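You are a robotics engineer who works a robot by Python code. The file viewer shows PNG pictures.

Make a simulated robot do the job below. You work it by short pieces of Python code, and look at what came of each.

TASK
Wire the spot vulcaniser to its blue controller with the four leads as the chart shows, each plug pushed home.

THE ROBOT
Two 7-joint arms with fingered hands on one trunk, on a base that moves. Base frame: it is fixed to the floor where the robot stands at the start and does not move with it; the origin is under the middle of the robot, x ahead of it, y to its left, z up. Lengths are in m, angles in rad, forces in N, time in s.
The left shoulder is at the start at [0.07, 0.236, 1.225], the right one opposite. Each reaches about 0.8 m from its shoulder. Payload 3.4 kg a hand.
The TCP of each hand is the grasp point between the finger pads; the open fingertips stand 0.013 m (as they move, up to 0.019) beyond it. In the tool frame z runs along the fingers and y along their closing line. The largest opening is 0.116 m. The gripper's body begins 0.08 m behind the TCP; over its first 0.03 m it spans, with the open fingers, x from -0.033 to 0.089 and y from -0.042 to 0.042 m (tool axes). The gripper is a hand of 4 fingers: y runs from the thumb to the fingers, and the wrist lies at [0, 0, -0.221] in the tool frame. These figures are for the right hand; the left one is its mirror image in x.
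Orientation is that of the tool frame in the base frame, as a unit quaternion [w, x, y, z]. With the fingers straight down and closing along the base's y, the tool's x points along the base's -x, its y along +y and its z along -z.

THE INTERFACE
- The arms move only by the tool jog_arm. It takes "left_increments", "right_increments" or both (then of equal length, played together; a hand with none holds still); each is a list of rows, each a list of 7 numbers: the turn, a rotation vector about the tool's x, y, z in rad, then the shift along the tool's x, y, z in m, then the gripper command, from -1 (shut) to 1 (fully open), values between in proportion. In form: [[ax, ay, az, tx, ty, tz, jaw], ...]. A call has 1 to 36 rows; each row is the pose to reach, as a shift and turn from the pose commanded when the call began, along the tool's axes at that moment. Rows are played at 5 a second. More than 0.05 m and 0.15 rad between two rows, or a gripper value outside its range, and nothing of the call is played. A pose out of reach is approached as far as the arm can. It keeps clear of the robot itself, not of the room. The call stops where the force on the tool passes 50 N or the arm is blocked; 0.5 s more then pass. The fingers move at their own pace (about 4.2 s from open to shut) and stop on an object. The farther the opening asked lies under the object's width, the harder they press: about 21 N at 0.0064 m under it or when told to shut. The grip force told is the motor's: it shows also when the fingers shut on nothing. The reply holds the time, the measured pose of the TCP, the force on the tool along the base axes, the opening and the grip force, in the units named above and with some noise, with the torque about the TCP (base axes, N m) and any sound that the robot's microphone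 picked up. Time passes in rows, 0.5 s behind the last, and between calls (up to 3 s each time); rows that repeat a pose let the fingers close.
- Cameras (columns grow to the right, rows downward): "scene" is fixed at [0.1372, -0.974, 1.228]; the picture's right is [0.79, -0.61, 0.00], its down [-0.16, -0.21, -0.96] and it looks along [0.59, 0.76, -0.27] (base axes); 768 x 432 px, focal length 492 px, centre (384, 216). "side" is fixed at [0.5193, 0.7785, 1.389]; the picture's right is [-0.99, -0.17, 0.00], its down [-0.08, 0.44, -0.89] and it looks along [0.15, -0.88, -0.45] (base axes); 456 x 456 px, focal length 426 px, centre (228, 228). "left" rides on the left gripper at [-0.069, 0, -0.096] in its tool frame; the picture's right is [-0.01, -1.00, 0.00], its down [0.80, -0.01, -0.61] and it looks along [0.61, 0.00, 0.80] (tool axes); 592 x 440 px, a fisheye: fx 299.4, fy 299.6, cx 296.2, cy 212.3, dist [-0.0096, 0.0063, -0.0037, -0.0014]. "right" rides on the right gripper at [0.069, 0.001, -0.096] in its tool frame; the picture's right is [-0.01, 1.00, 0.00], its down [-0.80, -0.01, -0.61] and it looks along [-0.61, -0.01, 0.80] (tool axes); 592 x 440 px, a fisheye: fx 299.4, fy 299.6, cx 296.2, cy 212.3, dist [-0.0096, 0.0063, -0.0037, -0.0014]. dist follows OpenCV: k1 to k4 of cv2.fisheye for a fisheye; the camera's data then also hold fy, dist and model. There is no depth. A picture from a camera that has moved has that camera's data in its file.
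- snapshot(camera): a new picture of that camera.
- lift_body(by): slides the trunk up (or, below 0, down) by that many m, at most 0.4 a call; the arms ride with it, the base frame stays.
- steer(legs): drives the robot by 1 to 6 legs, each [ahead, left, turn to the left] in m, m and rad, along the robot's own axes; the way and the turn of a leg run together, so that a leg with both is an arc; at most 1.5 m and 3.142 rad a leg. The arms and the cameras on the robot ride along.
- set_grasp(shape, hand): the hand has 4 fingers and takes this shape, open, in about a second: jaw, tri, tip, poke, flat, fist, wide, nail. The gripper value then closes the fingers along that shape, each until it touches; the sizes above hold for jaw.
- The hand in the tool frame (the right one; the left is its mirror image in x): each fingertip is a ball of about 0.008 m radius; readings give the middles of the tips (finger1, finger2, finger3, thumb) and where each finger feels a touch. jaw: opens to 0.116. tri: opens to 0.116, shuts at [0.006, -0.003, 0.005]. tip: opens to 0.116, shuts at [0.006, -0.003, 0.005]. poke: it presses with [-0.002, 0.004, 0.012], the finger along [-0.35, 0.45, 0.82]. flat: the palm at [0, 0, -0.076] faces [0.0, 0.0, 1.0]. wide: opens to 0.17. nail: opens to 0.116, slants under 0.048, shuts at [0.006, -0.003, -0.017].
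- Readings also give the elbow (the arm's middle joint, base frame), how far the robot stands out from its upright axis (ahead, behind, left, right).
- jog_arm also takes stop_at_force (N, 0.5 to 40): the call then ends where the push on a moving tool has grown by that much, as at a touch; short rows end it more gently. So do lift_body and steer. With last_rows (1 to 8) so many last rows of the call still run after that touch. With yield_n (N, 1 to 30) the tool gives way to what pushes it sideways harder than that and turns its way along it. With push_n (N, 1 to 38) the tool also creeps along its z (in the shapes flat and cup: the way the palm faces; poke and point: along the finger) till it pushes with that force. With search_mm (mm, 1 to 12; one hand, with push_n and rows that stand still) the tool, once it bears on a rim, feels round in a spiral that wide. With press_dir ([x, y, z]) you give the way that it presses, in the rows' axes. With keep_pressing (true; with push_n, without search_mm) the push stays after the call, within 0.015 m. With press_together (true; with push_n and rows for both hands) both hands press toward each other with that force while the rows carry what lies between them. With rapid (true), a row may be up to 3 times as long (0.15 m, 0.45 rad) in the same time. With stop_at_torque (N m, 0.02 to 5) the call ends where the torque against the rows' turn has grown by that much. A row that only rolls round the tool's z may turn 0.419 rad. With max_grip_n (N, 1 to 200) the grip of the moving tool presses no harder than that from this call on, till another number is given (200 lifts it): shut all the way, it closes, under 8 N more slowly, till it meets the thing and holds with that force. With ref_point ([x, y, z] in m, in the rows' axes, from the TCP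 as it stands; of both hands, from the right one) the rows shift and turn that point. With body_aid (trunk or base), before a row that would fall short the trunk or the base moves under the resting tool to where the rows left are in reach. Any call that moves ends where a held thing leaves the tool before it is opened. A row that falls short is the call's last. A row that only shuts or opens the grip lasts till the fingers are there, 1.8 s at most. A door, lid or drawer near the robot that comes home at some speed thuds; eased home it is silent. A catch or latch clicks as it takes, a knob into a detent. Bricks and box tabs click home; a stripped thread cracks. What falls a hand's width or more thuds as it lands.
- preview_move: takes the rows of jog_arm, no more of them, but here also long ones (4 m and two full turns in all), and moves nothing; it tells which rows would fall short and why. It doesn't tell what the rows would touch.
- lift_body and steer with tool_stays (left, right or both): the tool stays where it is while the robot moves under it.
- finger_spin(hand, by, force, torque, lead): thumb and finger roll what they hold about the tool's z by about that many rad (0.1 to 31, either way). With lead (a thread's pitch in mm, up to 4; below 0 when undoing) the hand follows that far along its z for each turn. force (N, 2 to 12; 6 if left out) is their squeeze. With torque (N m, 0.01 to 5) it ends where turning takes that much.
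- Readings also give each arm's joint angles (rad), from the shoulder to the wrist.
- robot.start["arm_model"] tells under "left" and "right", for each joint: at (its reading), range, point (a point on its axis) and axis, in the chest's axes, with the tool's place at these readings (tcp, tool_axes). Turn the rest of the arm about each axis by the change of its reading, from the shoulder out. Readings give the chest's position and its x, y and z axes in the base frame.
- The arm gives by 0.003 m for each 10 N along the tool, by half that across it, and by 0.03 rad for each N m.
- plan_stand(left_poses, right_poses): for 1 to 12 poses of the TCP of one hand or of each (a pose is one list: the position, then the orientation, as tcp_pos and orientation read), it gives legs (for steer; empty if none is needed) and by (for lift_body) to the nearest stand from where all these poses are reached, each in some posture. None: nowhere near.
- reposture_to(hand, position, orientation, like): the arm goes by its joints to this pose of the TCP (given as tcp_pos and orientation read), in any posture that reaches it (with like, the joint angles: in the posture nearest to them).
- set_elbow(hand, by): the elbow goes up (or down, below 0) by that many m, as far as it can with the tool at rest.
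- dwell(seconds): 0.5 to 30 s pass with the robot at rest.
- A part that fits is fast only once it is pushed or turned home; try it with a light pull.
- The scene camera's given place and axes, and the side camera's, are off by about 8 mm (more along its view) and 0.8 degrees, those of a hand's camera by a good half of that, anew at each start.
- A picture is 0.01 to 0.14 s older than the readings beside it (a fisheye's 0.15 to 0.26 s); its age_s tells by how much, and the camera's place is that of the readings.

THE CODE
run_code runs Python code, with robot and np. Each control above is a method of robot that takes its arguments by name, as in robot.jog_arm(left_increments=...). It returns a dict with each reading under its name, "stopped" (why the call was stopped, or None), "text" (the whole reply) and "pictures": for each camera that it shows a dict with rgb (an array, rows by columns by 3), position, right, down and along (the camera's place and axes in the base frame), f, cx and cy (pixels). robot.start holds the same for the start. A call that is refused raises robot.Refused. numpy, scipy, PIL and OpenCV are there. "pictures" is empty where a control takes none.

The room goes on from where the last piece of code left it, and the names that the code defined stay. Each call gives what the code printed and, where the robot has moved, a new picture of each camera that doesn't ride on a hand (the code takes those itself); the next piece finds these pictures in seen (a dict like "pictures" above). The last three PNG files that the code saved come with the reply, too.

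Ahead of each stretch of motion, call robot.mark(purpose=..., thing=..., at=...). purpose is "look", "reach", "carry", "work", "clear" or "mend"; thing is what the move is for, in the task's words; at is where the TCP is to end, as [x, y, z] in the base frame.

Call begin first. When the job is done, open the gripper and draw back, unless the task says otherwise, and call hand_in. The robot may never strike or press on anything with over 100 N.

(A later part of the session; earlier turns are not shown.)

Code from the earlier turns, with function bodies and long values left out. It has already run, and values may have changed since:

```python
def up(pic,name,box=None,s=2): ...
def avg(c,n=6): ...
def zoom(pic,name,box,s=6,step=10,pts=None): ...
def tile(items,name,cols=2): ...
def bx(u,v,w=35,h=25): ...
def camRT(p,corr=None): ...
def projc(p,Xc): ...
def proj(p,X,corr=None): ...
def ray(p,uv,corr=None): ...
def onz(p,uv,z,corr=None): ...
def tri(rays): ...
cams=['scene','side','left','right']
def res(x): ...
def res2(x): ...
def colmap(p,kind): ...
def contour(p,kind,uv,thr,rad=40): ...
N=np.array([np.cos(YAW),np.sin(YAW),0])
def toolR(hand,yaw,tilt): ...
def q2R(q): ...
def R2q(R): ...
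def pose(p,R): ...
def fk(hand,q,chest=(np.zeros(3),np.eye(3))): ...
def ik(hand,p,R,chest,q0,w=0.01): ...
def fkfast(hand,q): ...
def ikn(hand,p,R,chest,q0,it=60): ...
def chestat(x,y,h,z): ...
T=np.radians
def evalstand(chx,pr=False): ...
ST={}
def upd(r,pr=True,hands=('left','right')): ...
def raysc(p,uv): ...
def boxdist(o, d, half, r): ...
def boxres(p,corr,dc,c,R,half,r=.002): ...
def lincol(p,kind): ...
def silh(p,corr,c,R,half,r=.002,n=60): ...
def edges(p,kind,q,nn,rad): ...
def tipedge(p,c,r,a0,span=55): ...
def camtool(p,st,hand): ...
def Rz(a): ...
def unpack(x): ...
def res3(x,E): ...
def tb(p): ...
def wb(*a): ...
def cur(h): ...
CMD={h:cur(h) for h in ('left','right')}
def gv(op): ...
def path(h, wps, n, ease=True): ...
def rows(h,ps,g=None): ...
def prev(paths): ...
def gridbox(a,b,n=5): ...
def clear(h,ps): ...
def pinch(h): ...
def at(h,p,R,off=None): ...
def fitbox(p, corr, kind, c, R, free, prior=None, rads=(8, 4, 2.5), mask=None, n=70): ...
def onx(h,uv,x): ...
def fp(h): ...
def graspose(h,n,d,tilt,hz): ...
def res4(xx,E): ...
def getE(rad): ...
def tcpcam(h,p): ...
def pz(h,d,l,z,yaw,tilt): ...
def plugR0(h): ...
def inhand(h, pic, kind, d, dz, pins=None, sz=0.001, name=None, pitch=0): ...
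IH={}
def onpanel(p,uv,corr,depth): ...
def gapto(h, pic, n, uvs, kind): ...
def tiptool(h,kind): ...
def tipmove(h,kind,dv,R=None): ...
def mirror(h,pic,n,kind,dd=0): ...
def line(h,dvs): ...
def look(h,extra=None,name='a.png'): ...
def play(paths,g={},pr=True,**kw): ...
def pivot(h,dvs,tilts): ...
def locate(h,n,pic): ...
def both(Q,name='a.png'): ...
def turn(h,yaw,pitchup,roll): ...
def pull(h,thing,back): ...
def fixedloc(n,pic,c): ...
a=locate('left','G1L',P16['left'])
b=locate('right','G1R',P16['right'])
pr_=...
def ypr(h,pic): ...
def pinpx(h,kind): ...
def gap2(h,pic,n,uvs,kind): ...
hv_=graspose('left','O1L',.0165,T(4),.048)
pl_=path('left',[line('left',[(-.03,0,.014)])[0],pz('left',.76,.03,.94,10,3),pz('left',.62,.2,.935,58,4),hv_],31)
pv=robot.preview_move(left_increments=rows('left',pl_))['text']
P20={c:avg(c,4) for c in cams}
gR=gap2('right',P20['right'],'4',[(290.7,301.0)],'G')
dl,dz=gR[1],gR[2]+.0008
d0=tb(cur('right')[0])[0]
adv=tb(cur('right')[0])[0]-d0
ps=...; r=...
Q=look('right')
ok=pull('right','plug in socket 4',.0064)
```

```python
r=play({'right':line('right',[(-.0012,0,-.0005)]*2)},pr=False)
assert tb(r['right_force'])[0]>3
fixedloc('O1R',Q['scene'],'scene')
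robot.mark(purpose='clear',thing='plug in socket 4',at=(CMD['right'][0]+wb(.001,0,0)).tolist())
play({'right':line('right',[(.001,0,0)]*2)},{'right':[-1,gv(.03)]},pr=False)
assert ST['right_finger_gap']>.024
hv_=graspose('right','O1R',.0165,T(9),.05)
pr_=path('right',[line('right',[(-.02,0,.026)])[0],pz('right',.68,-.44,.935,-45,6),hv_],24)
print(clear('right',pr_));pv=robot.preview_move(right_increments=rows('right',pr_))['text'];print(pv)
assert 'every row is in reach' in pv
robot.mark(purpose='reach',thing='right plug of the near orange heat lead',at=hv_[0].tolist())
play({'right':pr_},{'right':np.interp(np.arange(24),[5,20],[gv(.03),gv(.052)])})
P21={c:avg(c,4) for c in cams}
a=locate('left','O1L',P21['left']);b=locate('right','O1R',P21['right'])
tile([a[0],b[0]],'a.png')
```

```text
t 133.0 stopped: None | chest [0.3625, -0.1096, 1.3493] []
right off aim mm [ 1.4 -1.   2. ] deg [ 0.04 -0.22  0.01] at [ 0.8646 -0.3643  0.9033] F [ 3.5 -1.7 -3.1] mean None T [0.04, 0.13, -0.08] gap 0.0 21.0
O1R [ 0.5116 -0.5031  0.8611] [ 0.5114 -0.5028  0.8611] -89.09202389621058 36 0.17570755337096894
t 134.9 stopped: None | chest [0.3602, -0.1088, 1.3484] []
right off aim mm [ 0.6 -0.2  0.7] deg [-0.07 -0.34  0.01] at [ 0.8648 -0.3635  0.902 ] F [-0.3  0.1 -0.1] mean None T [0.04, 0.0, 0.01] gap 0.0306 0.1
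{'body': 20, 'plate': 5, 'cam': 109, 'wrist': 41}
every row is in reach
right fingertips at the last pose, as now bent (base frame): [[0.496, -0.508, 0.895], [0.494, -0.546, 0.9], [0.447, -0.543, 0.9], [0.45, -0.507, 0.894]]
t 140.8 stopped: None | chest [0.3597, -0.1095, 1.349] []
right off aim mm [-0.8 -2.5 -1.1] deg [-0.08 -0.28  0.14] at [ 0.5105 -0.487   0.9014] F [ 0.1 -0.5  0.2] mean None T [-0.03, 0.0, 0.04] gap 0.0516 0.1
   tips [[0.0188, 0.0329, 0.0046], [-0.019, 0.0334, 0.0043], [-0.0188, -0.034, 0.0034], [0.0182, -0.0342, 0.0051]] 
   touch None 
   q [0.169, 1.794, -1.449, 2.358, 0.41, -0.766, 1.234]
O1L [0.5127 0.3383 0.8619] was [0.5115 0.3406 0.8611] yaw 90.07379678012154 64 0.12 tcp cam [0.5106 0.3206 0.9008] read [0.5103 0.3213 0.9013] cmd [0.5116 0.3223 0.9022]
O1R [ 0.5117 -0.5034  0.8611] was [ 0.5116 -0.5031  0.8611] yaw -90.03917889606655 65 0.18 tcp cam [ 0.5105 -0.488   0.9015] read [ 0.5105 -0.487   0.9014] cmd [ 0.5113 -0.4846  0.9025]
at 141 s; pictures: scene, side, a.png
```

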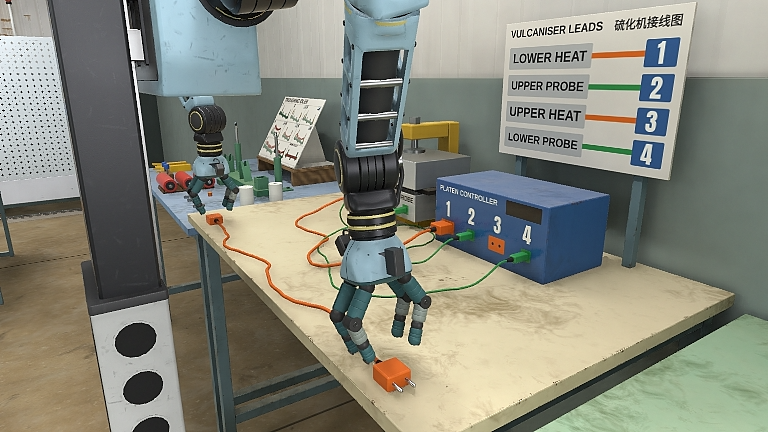

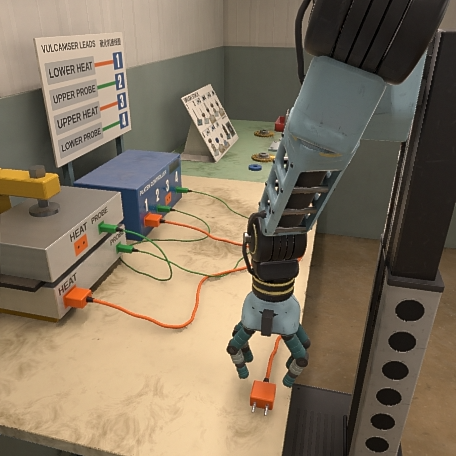

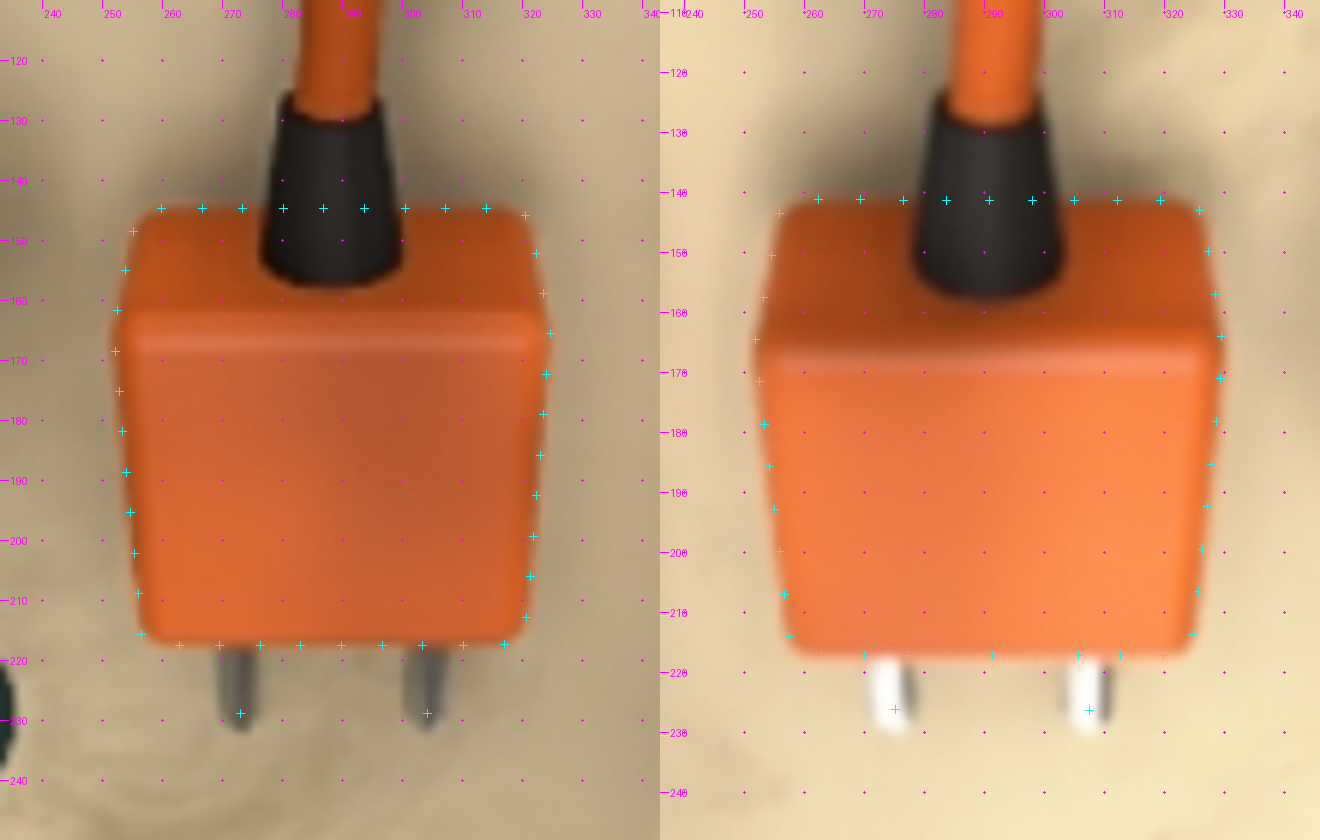

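```python
gl=graspose('left','O1L',.016,T(4),.0137);gr=graspose('right','O1R',.0165,T(9.5),.0162)
robot.mark(purpose='reach',thing='the plugs of the near orange heat lead',at=gl[0].tolist())
g=list(np.linspace(gv(.052),gv(.044),7))+[-1,-1]
play({'left':path('left',[gl],7)+[gl]*2,'right':path('right',[gr],7)+[gr]*2},{'left':g,'right':g})
P22={c:avg(c,3) for c in cams};both(P22)
pl_=path('left',[pz('left',.517,.338,.888,90,4),pz('left',.63,.285,.945,55,4),pz('left',.77,.19,.985,10,4),pz('left',.845,.171,.9855,0,4)],30)
pr_=path('right',[pz('right',.515,-.5,.89,-90,9.5),pz('right',.62,-.42,.925,-55,9.5),pz('right',.77,-.30,.925,-8,9),pz('right',.845,-.287,.902,0,8.5)],30)
print(clear('left',pl_),clear('right',pr_));prev({'left':pl_,'right':pr_})
```

```text
t 144.9 stopped: None | chest [0.3596, -0.1093, 1.349] []
left off aim mm [-0.  -1.4  1. ] deg [-0.21  0.38  0.17] at [0.5137 0.3208 0.8689] F [-0.  -0.9 -0.3] mean [ 0.1 -0.6 -0. ] T [-0.02, 0.0, -0.01] gap 0.0054 20.6
   tips [[-0.0199, 0.0118, 0.0063], [0.019, 0.0238, 0.0039], [0.0194, -0.0224, 0.0038], [-0.0185, -0.0071, 0.0067]] 
   touch [None, [0.0173, 0.0186, 0.0044], [0.0189, -0.017, 0.004], None] 
   q [0.176, 1.7, -1.463, 2.213, 0.501, -0.639, 1.154]
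right off aim mm [-0.5 -3.7 -0.8] deg [0.01 0.03 0.09] at [ 0.5121 -0.4851  0.8677] F [-0.2 -0.3  0.9] mean [-0.3  0.5  1.2] T [0.07, 0.02, 0.01] gap 0.0091 20.9
   tips [[0.0193, 0.0098, 0.006], [-0.0195, 0.0232, 0.0037], [-0.019, -0.0217, 0.0042], [0.0174, -0.0093, 0.0046]] 
   touch [[0.0133, 0.0035, 0.0048], [-0.0193, 0.0183, 0.004], [-0.0198, -0.0183, 0.0038], [0.0177, -0.0073, 0.0106]] 
   q [0.159, 1.658, -1.456, 2.244, 0.386, -0.798, 1.258]
{'body': 75, 'plate': 73, 'cam': 153, 'wrist': 109} {'body': 64, 'plate': 48, 'cam': 152, 'wrist': 77}
every row is in reach
left fingertips at the last pose, as now bent (base frame): [[0.818, 0.095, 0.981], [0.855, 0.08, 0.985], [0.858, 0.126, 0.985], [0.819, 0.114, 0.981]]
right fingertips at the last pose, as now bent (base frame): [[0.782, -0.341, 0.897], [0.821, -0.331, 0.904], [0.817, -0.376, 0.904], [0.782, -0.36, 0.897]]
at 145 s; pictures: scene, side, a.png
```

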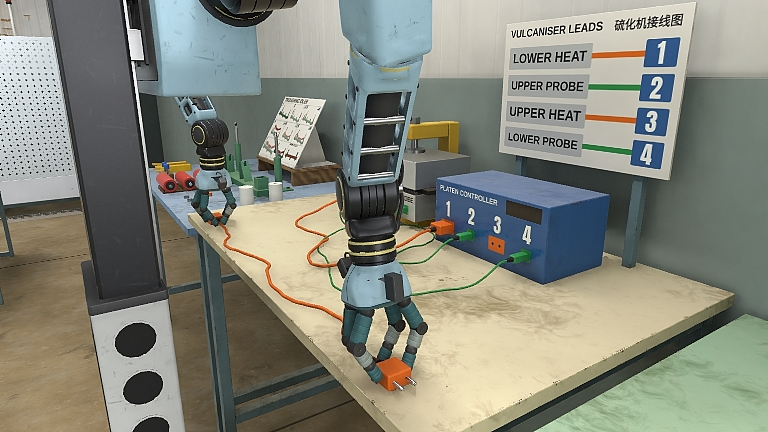

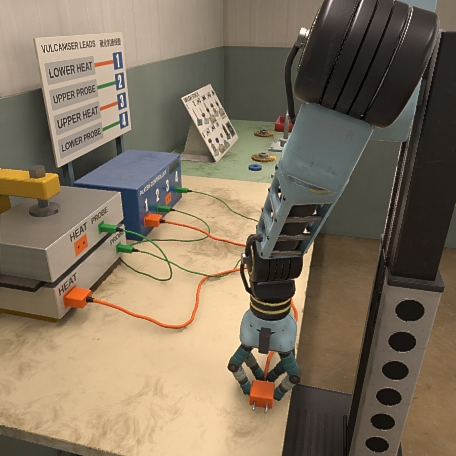

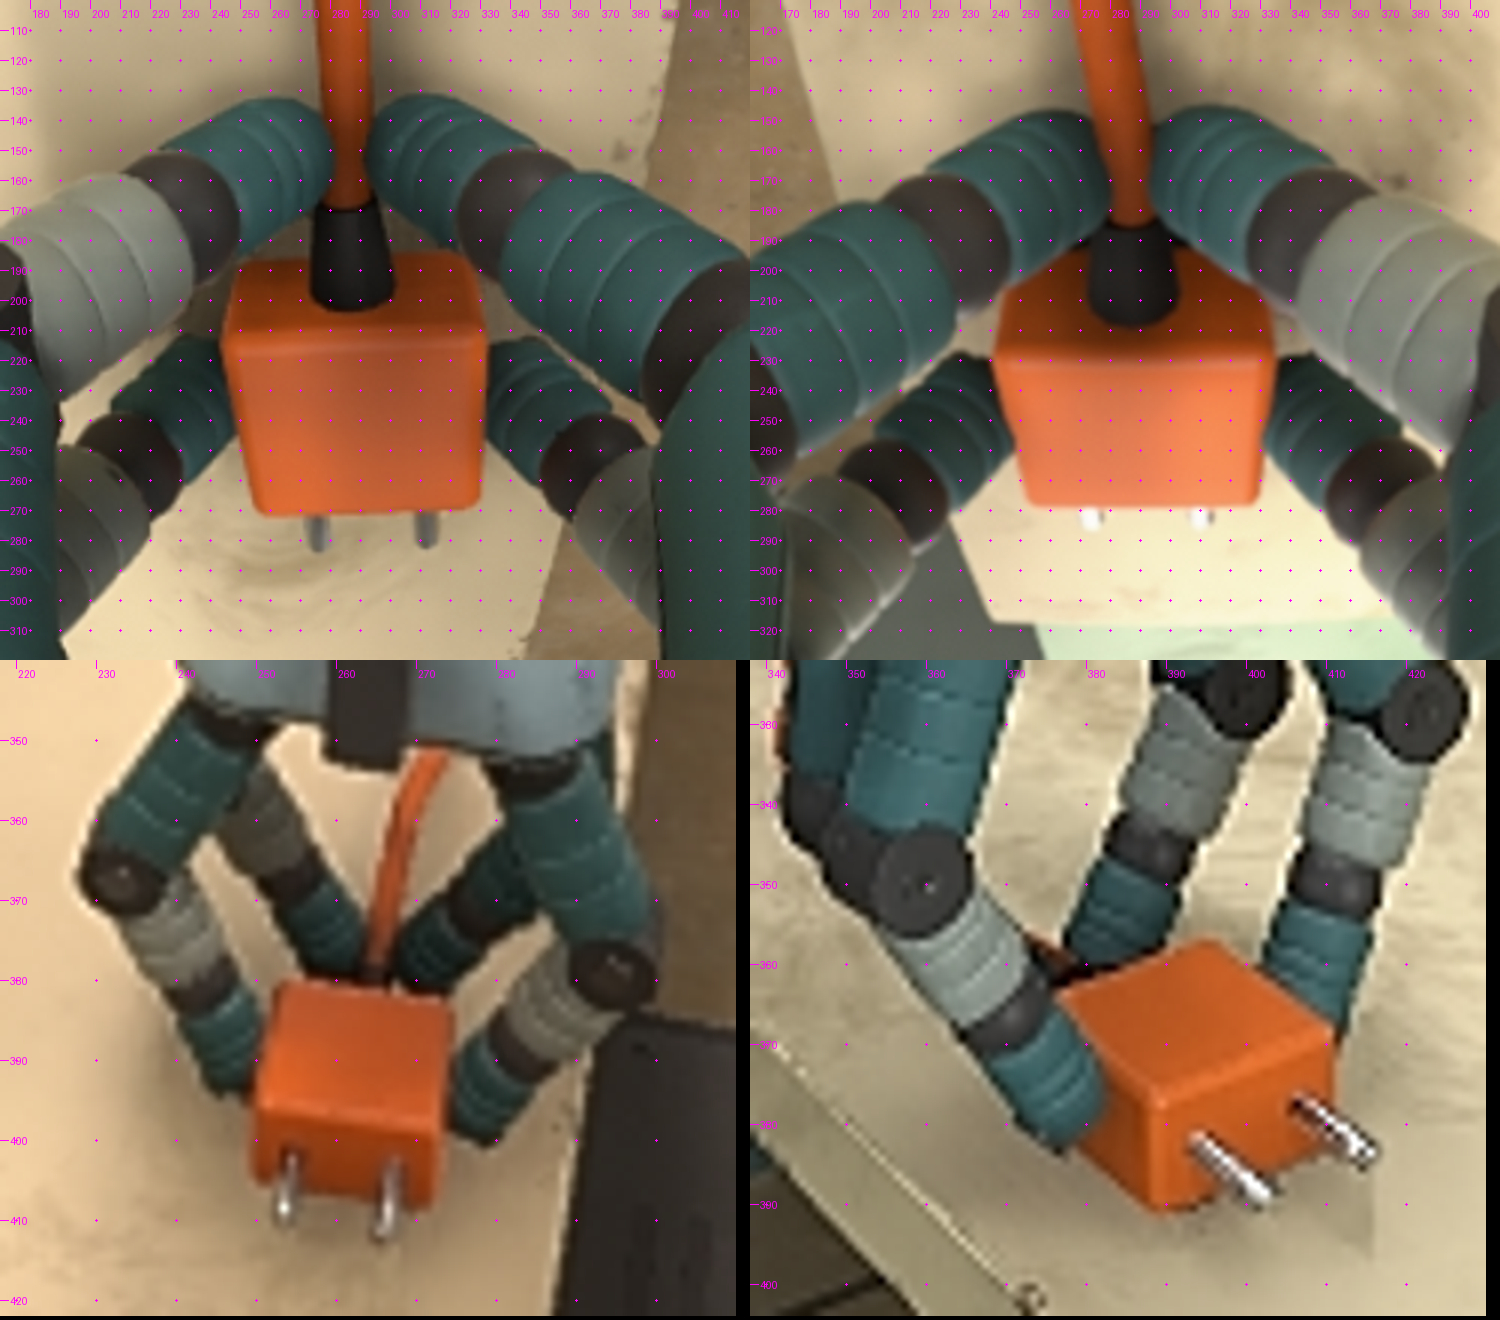

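```python
robot.mark(purpose='carry',thing='the last orange lead, to upper heat and socket 3',at=pl_[-1][0].tolist())
play({'left':pl_,'right':pr_})
P23={c:avg(c,4) for c in cams}
tile([(P23['left'],(237,170,342,330),7),(P23['right'],(235,185,340,345),7)],'a.png')
```

```text
t 151.6 stopped: None | chest [0.362, -0.109, 1.3492] []
left off aim mm [ 0.9 -1.4 -0.4] deg [-0.08  0.1   0.28] at [0.8266 0.1696 0.9888] F [-0.5  0.1  0. ] mean None T [0.01, -0.01, 0.04] gap 0.0054 21.3
   tips [[-0.0199, 0.0118, 0.0063], [0.019, 0.0238, 0.0039], [0.0194, -0.0224, 0.0038], [-0.0185, -0.0071, 0.0067]] 
   touch [None, [0.0183, 0.019, 0.0038], [0.0194, -0.0174, 0.0041], None] 
   q [0.75, 0.934, -1.002, 1.829, 1.052, -1.508, -0.803]
right off aim mm [ 0.2  0.3 -0.1] deg [-0.24 -0.35  0.25] at [ 0.8257 -0.2867  0.904 ] F [-0.1  0.4 -0.5] mean None T [-0.02, -0.02, -0.02] gap 0.0091 21.5
   tips [[0.0193, 0.0098, 0.006], [-0.0195, 0.0232, 0.0037], [-0.019, -0.0217, 0.0042], [0.0174, -0.0093, 0.0046]] 
   touch [[0.0127, 0.0036, 0.005], [-0.0189, 0.0182, 0.0038], [-0.0195, -0.0182, 0.0037], [0.013, -0.0043, 0.0061]] 
   q [0.723, 0.815, -1.22, 1.728, 0.843, -1.272, -0.668]
at 152 s; pictures: scene, side, a.png
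```

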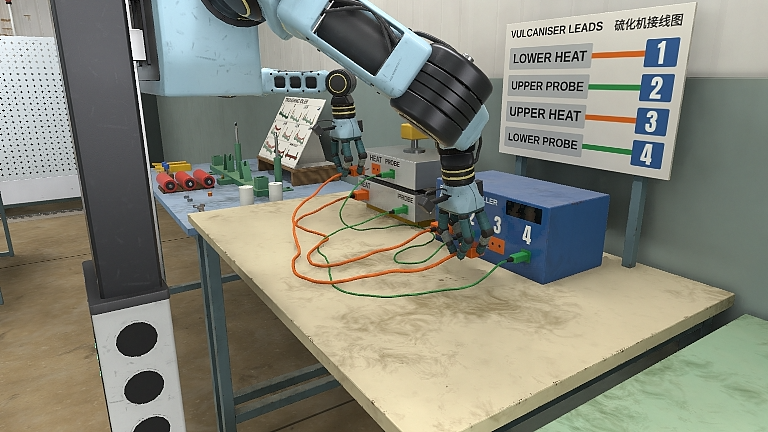

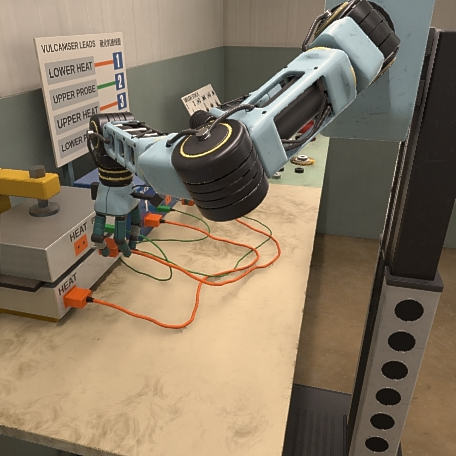

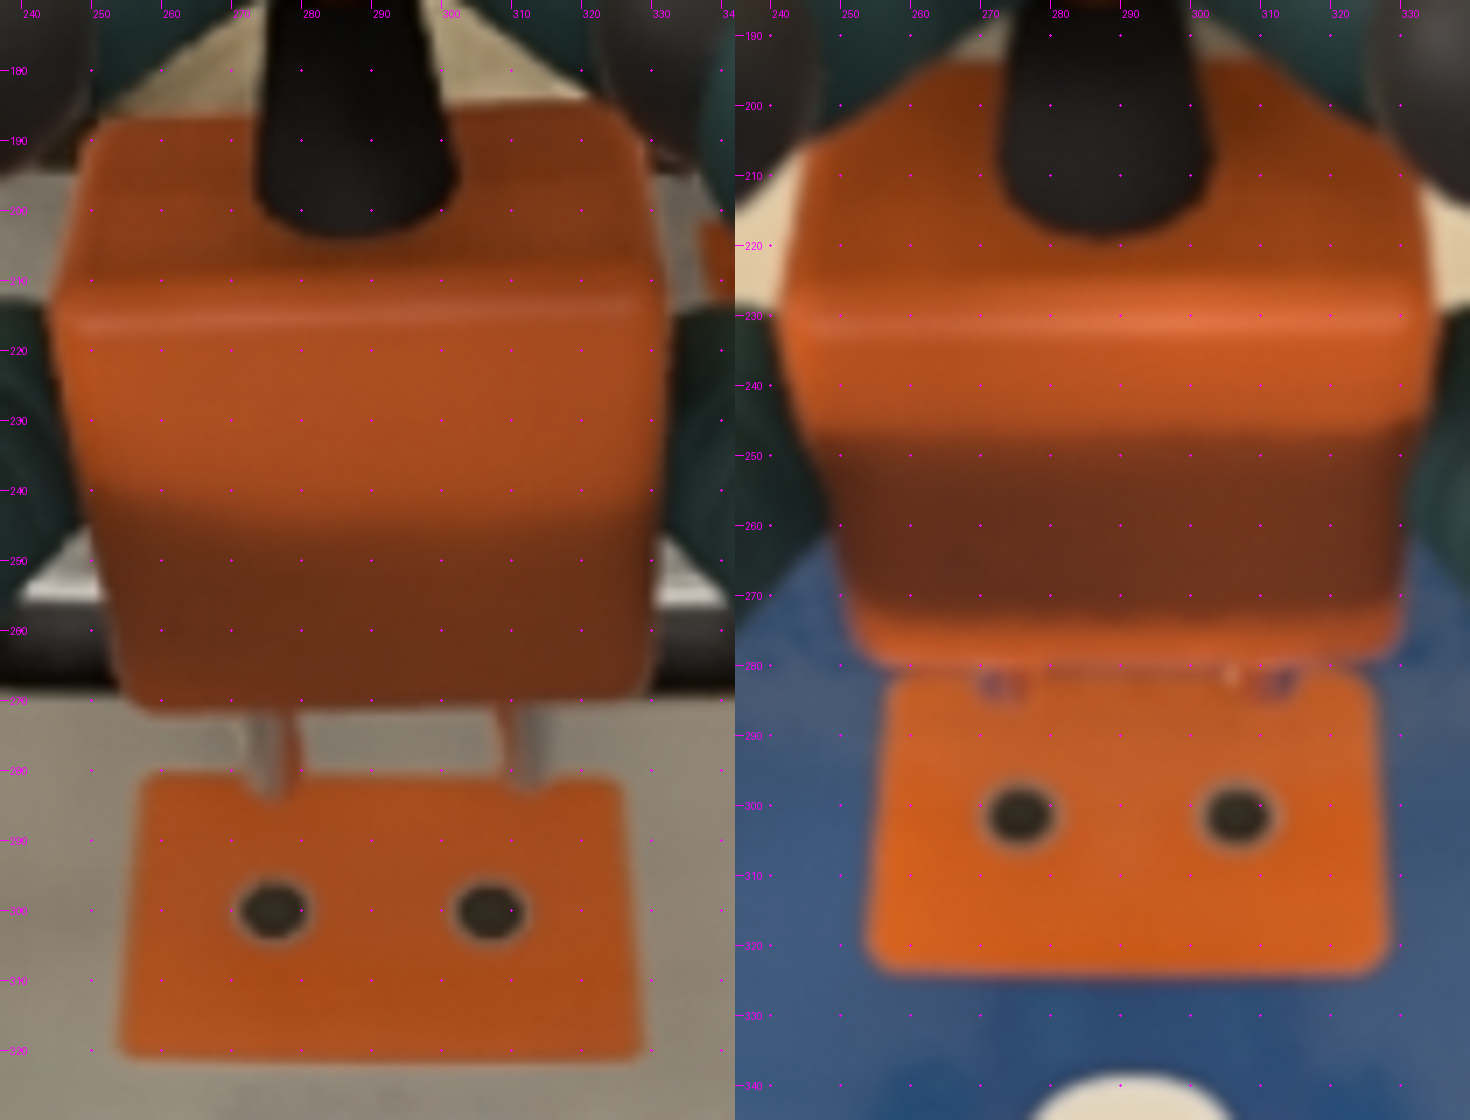

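```python
IH['left']=inhand('left',P22['left'],'O',.017,.0075,[(311.8,279.4),(275.9,280.5)],pitch=T(-1))
IH['right']=inhand('right',P22['right'],'O',.0165,.0095,[(310.6,282.1),(273.9,282.4)],pitch=T(-7))
gL=gap2('left',P23['left'],'UH',[(307,300.2),(276,300)],'O');gR=gap2('right',P23['right'],'3',[(306.8,301.7),(275.6,301.5)],'O')
yl,yr=ypr('left',P23['left']),ypr('right',P23['right'])
assert abs(yl).max()<6 and abs(yr).max()<4
tl=tipmove('left','O',gL-[.005,0,0],turn('left',-yl[0],.3-yl[1],-yl[2]));tr=tipmove('right','O',gR-[.005,0,-.0005],turn('right',-yr[0],.5-yr[1],-yr[2]))
print(clear('left',[(tl[0]+N*.022,tl[1])]),clear('right',[(tr[0]+N*.022,tr[1])]))
robot.mark(purpose='carry',thing='the last orange lead, to upper heat and socket 3',at=tl[0].tolist())
play({'left':path('left',[tl],5),'right':path('right',[tr],5)},pr=False)
P24={c:avg(c,4) for c in cams}
tile([(P24['left'],(255,240,335,315),9,pinpx('left','O')),(P24['right'],(250,245,330,320),9,pinpx('right','O'))],'a.png')
```

```text
left roll,pitchup,yaw [-0.2  0.5  3.1] shift mm [ 0.5 -1.3  2. ] c [0.019  0.0013 0.0055] n 99 med 0.21 pins [[311.9876 279.3761]
 [275.9886 280.7144]]
right roll,pitchup,yaw [ 0.2 -6.6  0.4] shift mm [-0.8  0.6  0.7] c [-0.0172  0.0006  0.0087] n 69 med 0.09 pins [[310.5516 282.1363]
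 [273.9925 282.3667]]
left tcp cam [0.8251 0.1692 0.9879] read [0.8266 0.1696 0.9888] cmd [0.8257 0.171  0.9892]
  holes [[0.9094 0.1784 0.9803]
 [0.9094 0.1592 0.9803]] tips [[0.8788 0.1795 0.9863]
 [0.8799 0.1605 0.9865]] plug ypr [ 3.4  4.4 -0.5]
  gap mm [30.  -1.2 -6.1]
right tcp cam [ 0.8246 -0.2876  0.905 ] read [ 0.8257 -0.2867  0.904 ] cmd [ 0.8255 -0.287   0.9041]
  holes [[ 0.9088 -0.2782  0.8965]
 [ 0.9088 -0.2973  0.8964]] tips [[ 0.878  -0.277   0.9006]
 [ 0.8783 -0.296   0.9006]] plug ypr [0.7 2.4 0. ]
  gap mm [30.7 -1.2 -4.2]
{'body': 43, 'plate': 56, 'cam': 104, 'wrist': 75} {'body': 13, 'plate': 2, 'cam': 101, 'wrist': 35}
t 153.2 stopped: None | chest [0.3625, -0.109, 1.3492] []
left off aim mm [ 0.9 -0.2 -0.6] deg [0.05 0.07 0.13] at [0.8519 0.1728 0.9864] F [ 0.2  0.7 -1. ] mean None T [0.02, -0.03, 0.03] gap 0.0054 21.1
right off aim mm [1.  0.1 1.4] deg [-0.14 -0.16  0.39] at [ 0.8523 -0.2875  0.9036] F [-0.1 -0.6 -0.3] mean None T [0.0, -0.03, -0.06] gap 0.0091 20.5
at 153 s; pictures: scene, side, a.png
```

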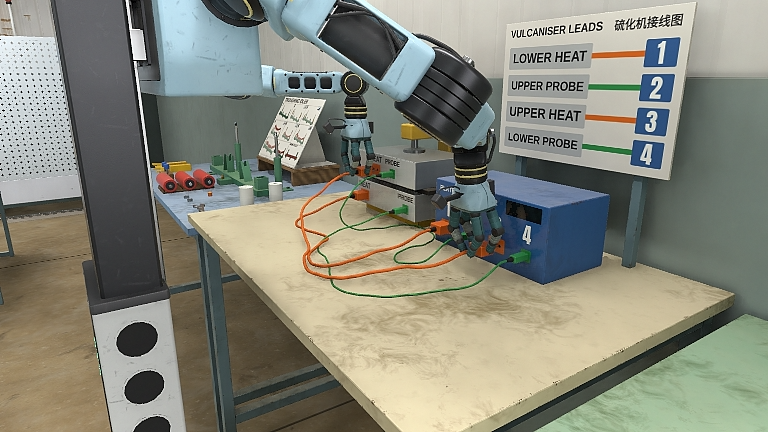

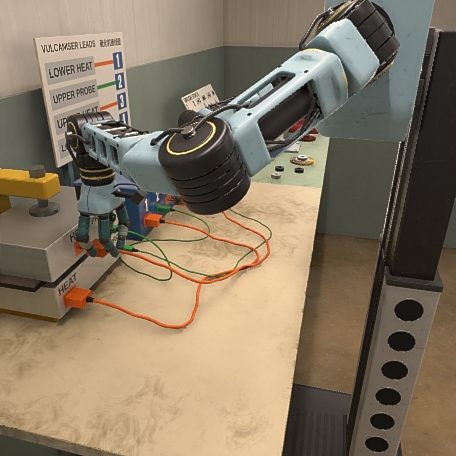

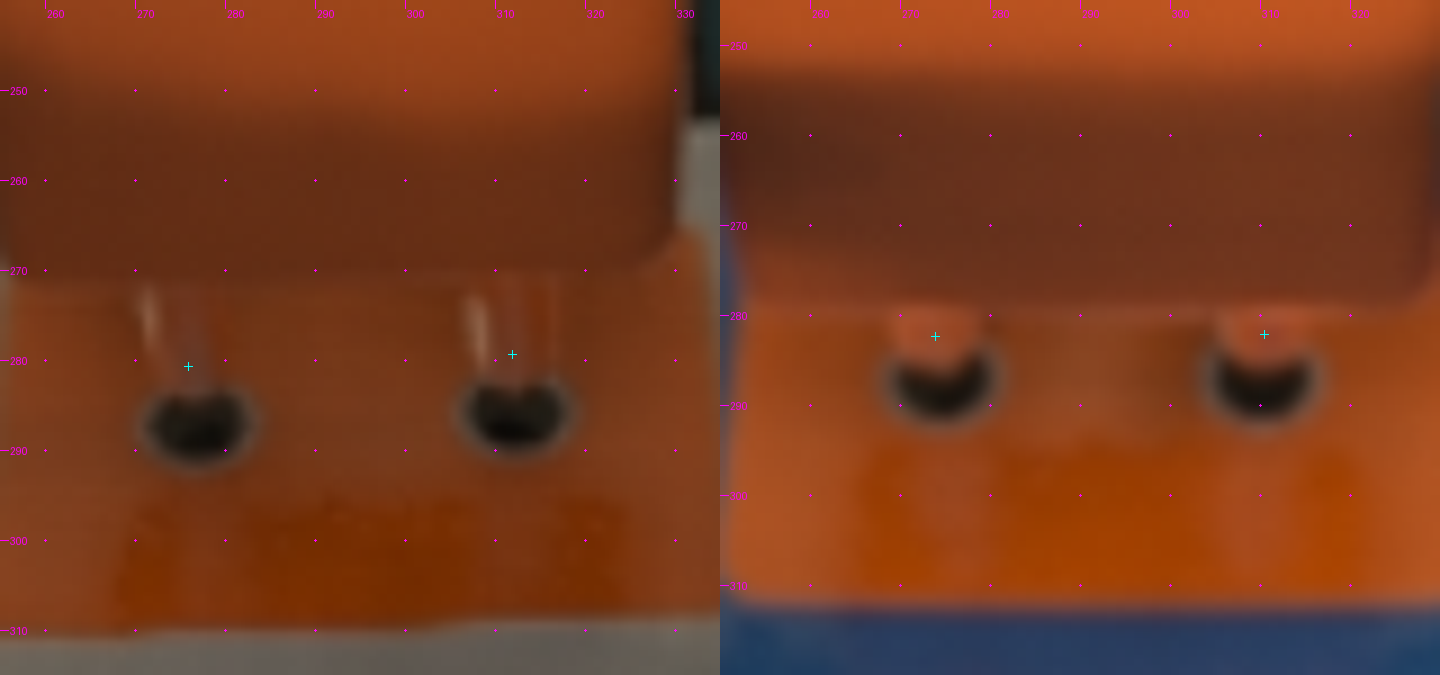

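```python
gL=gap2('left',P24['left'],'UH',[(312.2,285.7),(276.8,287.1)],'O')
dl,dz=gL[1],gL[2]+.0006
assert abs(dz)<.002
d0=tb(cur('left')[0])[0]
ps=line('left',[(0,dl,dz)]+[(d,dl,dz) for d in np.linspace(.0015,gL[0]+.005,7)])
robot.mark(purpose='work',thing='orange plug into the upper heat socket',at=(ps[-1][0]+N*.012).tolist())
r=play({'left':ps},stop_at_force=7,pr=False)
adv=tb(cur('left')[0])[0]-d0;print(adv)
if r['stopped'] is None and adv>gL[0]+.002:
    ps=line('left',[(.0205*k,0,.0003*k) for k in np.linspace(0,1,15)[1:]])
    play({'left':ps+ps[-1:]},stop_at_force=24)
Q=look('left')
```

```text
left tcp cam [0.8505 0.172  0.9842] read [0.8519 0.1728 0.9864] cmd [0.851 0.173 0.987]
  holes [[0.9094 0.1792 0.9793]
 [0.9094 0.1601 0.9793]] tips [[0.9046 0.1791 0.9788]
 [0.9045 0.1601 0.9788]] plug ypr [-0.1  0.3  0.2]
  gap mm [4.8 0.  0.5]
t 155.4 stopped: None | chest [0.3615, -0.1091, 1.3492] []
left off aim mm [-0.4 -0.1 -1.1] deg [0.05 0.08 0.02] at [0.8604 0.1729 0.9869] F [-3.5 -0.5  0.3] mean None T [-0.03, -0.01, 0.0] gap 0.0054 21.2
0.008512948468186732
t 158.6 stopped: None | chest [0.3565, -0.1092, 1.3491] ['heard: snap']
left off aim mm [-5.9 -0.3 -1.6] deg [-0.08  0.65  0.02] at [0.8754 0.1727 0.9867] F [-19.9  -1.3   1.6] mean None T [-0.07, 0.09, -0.02] gap 0.0055 21.0
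   tips [[-0.0199, 0.0118, 0.0063], [0.019, 0.0238, 0.0039], [0.0194, -0.0224, 0.0038], [-0.0185, -0.0071, 0.0067]] 
   touch [None, [0.0182, 0.0184, 0.0046], [0.0188, -0.0167, 0.0037], None] 
   q [0.883, 0.742, -1.023, 1.48, 1.087, -1.578, -1.031]
at 159 s; pictures: scene, side, a.png
```

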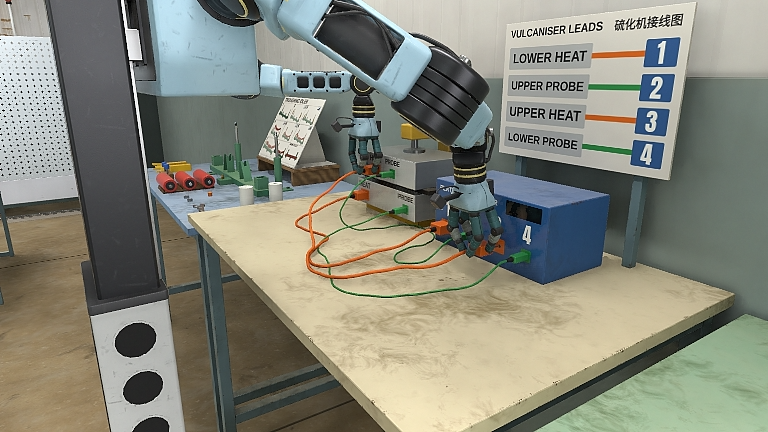

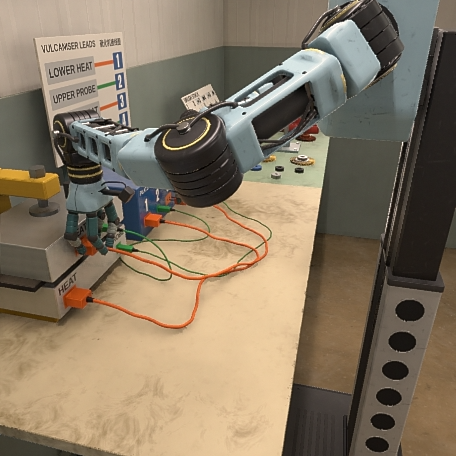

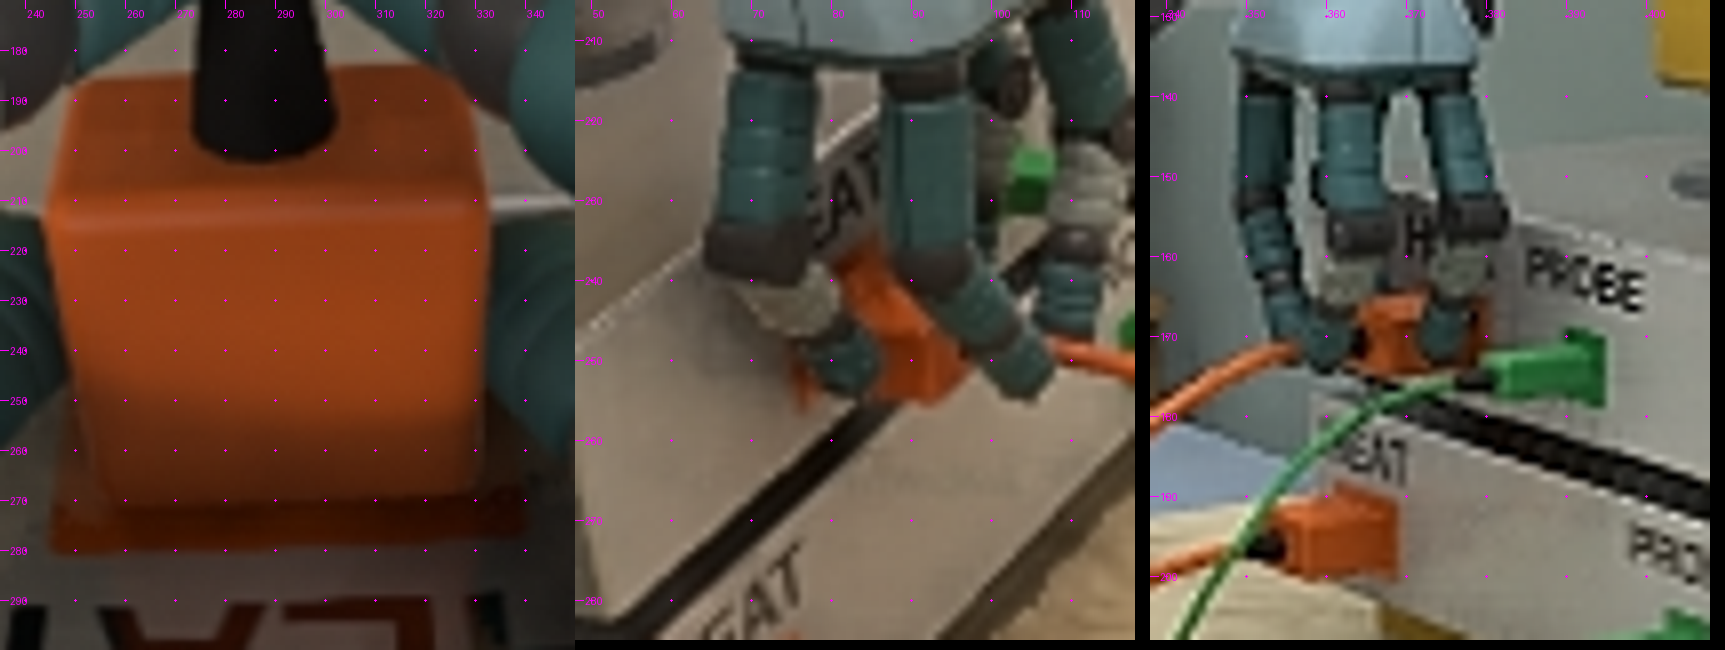

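```python
ok=pull('left','upper heat plug',.0114)
assert ok
end=pz('left',.76,.19,1.06,0,5)
robot.mark(purpose='clear',thing='upper heat plug',at=end[0].tolist())
play({'left':line('left',[(.0015,0,.0003)]*2)},{'left':[-1,gv(.048)]},pr=False)
assert ST['left_finger_gap']>.043
pl_=path('left',[line('left',[(-.012,0,.034)])[0],end],11)
play({'left':pl_},{'left':np.interp(np.arange(11),[3,10],[gv(.048),gv(.08)])},pr=False)
P25={c:avg(c,4) for c in cams}
tile([(P25['side'],(40,200,152,320),6),(P25['right'],(250,245,330,320),9,pinpx('right','O'))],'a.png')
```

```text
t 159.7 stopped: None | chest [0.3639, -0.1095, 1.35] []
left off aim mm [ 2.9 -0.8 -0.6] deg [-0.3  -0.04  0.25] at [0.8728 0.1722 0.9877] F [3.4 0.9 3.6] mean [1.9 1.2 3.1] T [-0.01, -0.06, 0.0] gap 0.0055 21.2
pull 3.4417332175556066 gave 0.00256821556297282
Traceback (most recent call last):
  File "code59", line 3, in <module>
    assert ok
           ^^
AssertionError
at 160 s; pictures: scene, side
```

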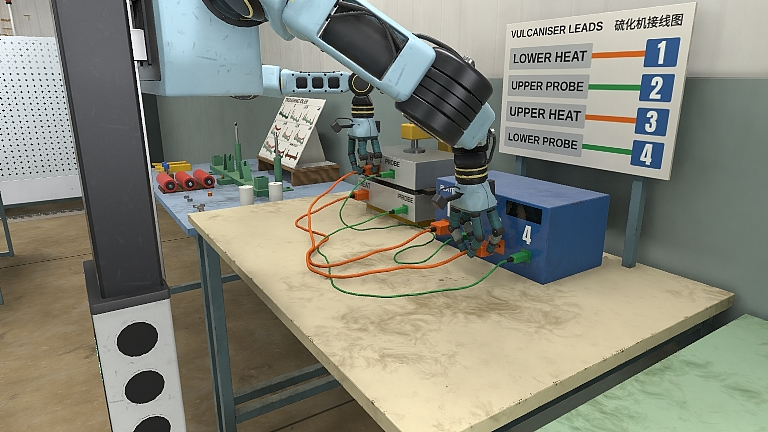

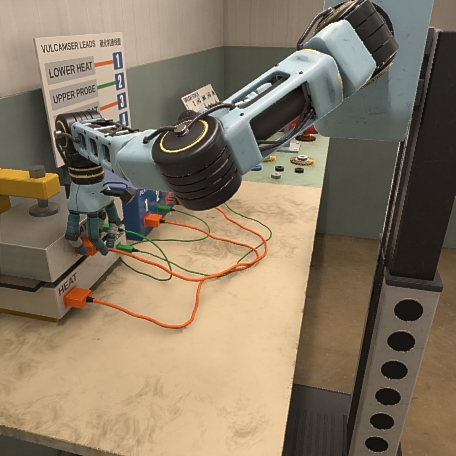

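```python
Q2={c:avg(c,4) for c in cams}
tile([(Q['left'],(237,235,347,295),7),(Q2['left'],(237,235,347,295),7),(Q['side'],(60,230,115,265),12),(Q2['side'],(60,230,115,265),12)],'a.png')
```

```text
at 160 s; pictures: a.png
```

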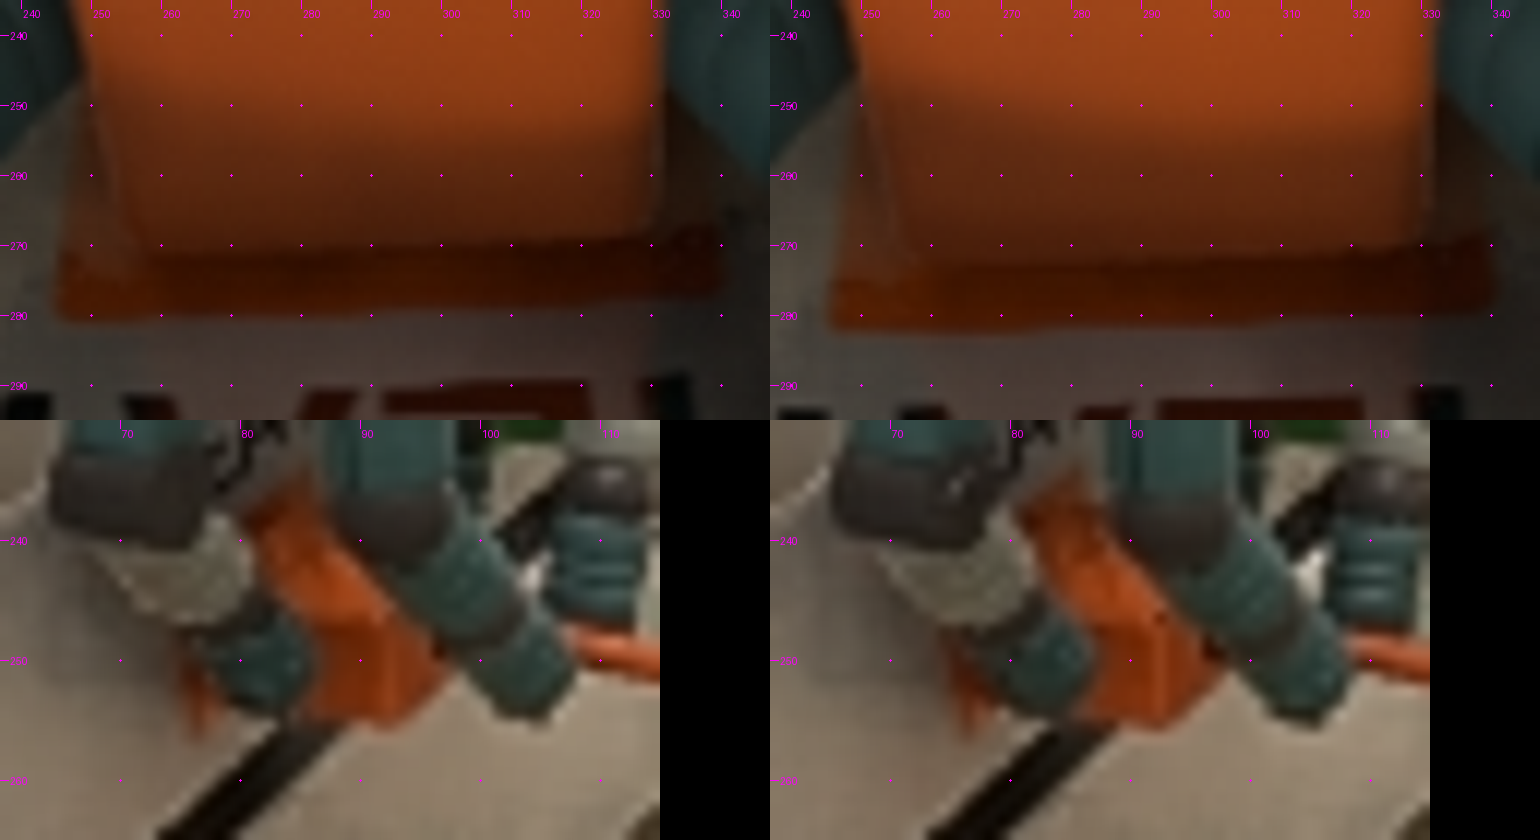

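```python
end=pz('left',.76,.19,1.06,0,5)
robot.mark(purpose='clear',thing='upper heat plug',at=end[0].tolist())
play({'left':line('left',[(.0012,0,.0005)]*2)},{'left':[-1,gv(.048)]},pr=False)
assert ST['left_finger_gap']>.043
pl_=path('left',[line('left',[(-.012,0,.034)])[0],end],11)
play({'left':pl_},{'left':np.interp(np.arange(11),[3,10],[gv(.048),gv(.08)])},pr=False)
P25={c:avg(c,4) for c in cams}
tile([(P25['side'],(40,200,152,320),6),(P25['right'],(250,245,330,320),9,pinpx('right','O'))],'a.png')
```

```text
t 160.8 stopped: None | chest [0.3632, -0.1094, 1.3508] []
left off aim mm [ 0.5 -0.5 -1.9] deg [0.04 0.19 0.13] at [0.8716 0.1725 0.9869] F [-0.4 -0.1  0.5] mean None T [0.03, 0.02, 0.0] gap 0.0492 0.0
t 163.6 stopped: None | chest [0.3628, -0.1093, 1.3512] []
left off aim mm [ 1.   1.  -1.7] deg [-0.16  0.29 -0.07] at [0.7416 0.191  1.0616] F [ 0.3  0.1 -0.1] mean None T [-0.04, 0.01, -0.02] gap 0.0794 0.1
at 164 s; pictures: scene, side, a.png
```

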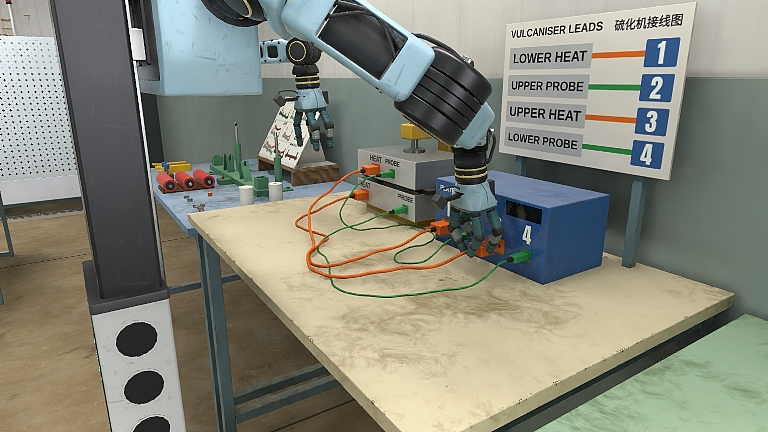

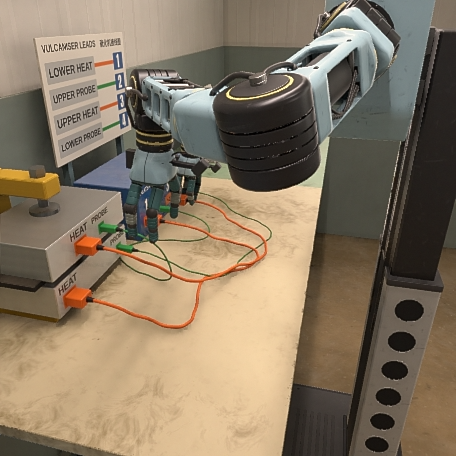

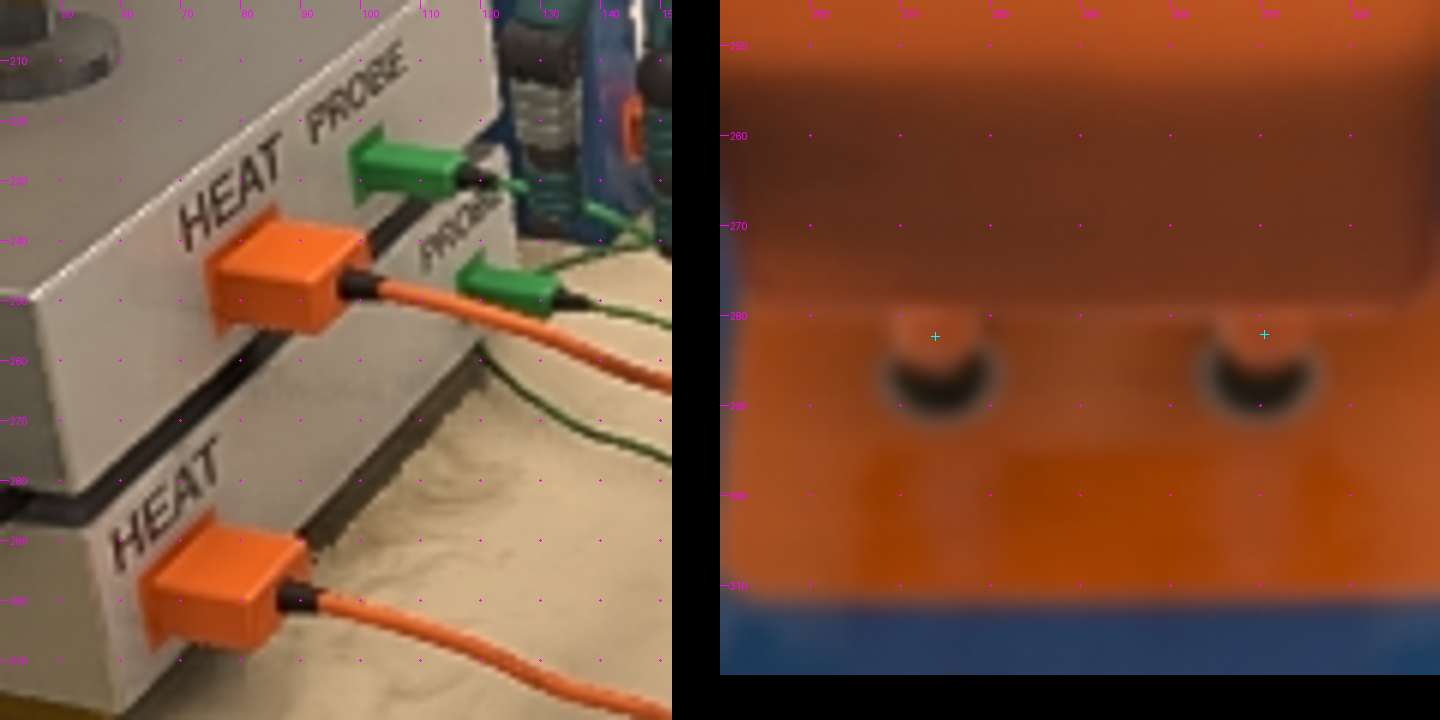

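```python
gR=gap2('right',P25['right'],'3',[(310,286.5),(274.4,286.7)],'O')
dl,dz=gR[1],gR[2]-.0002
assert abs(dz)<.002
d0=tb(cur('right')[0])[0]
ps=line('right',[(d,dl,dz) for d in np.linspace(.001,gR[0]+.0055,7)])
robot.mark(purpose='work',thing='orange plug into socket 3',at=(ps[-1][0]+N*.012).tolist())
r=play({'right':ps},stop_at_force=7,pr=False)
adv=tb(cur('right')[0])[0]-d0;print(adv)
if r['stopped'] is None and adv>gR[0]+.002:
    ps=line('right',[(.0215*k,0,0) for k in np.linspace(0,1,15)[1:]])
    play({'right':ps+ps[-1:]},stop_at_force=24)
Q=look('right')
```

```text
right tcp cam [ 0.8505 -0.2881  0.902 ] read [ 0.8517 -0.2866  0.9025] cmd [ 0.8513 -0.2876  0.9022]
  holes [[ 0.9088 -0.2781  0.8951]
 [ 0.9088 -0.2971  0.8951]] tips [[ 0.9037 -0.2779  0.8955]
 [ 0.9038 -0.2969  0.8955]] plug ypr [ 0.2  0.2 -0.1]
  gap mm [ 5.  -0.2 -0.4]
t 165.5 stopped: None | chest [0.3618, -0.1083, 1.3502] []
right off aim mm [-1.8  0.2  1.9] deg [-0.14 -0.16  0.39] at [ 0.8601 -0.2875  0.9035] F [-3.6 -0.3  0.1] mean None T [-0.01, 0.02, 0.04] gap 0.0091 21.6
0.00840038188138903
t 168.7 stopped: None | chest [0.3565, -0.1086, 1.3494] ['heard: snap']
right off aim mm [-8.5 -0.3  1.5] deg [-0.25  0.07  0.27] at [ 0.8749 -0.2881  0.9031] F [-21.4  -0.6  -1.3] mean None T [0.0, 0.01, -0.06] gap 0.0091 21.0
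   tips [[0.0193, 0.0098, 0.006], [-0.0195, 0.0232, 0.0037], [-0.019, -0.0217, 0.0042], [0.0181, -0.0079, 0.0046]] 
   touch [[0.0133, 0.005, 0.0058], [-0.0194, 0.0196, 0.0031], [-0.0196, -0.0167, 0.0048], [0.0137, -0.0042, 0.0065]] 
   q [0.813, 0.654, -1.196, 1.422, 0.93, -1.286, -0.831]
at 169 s; pictures: scene, side, a.png
```

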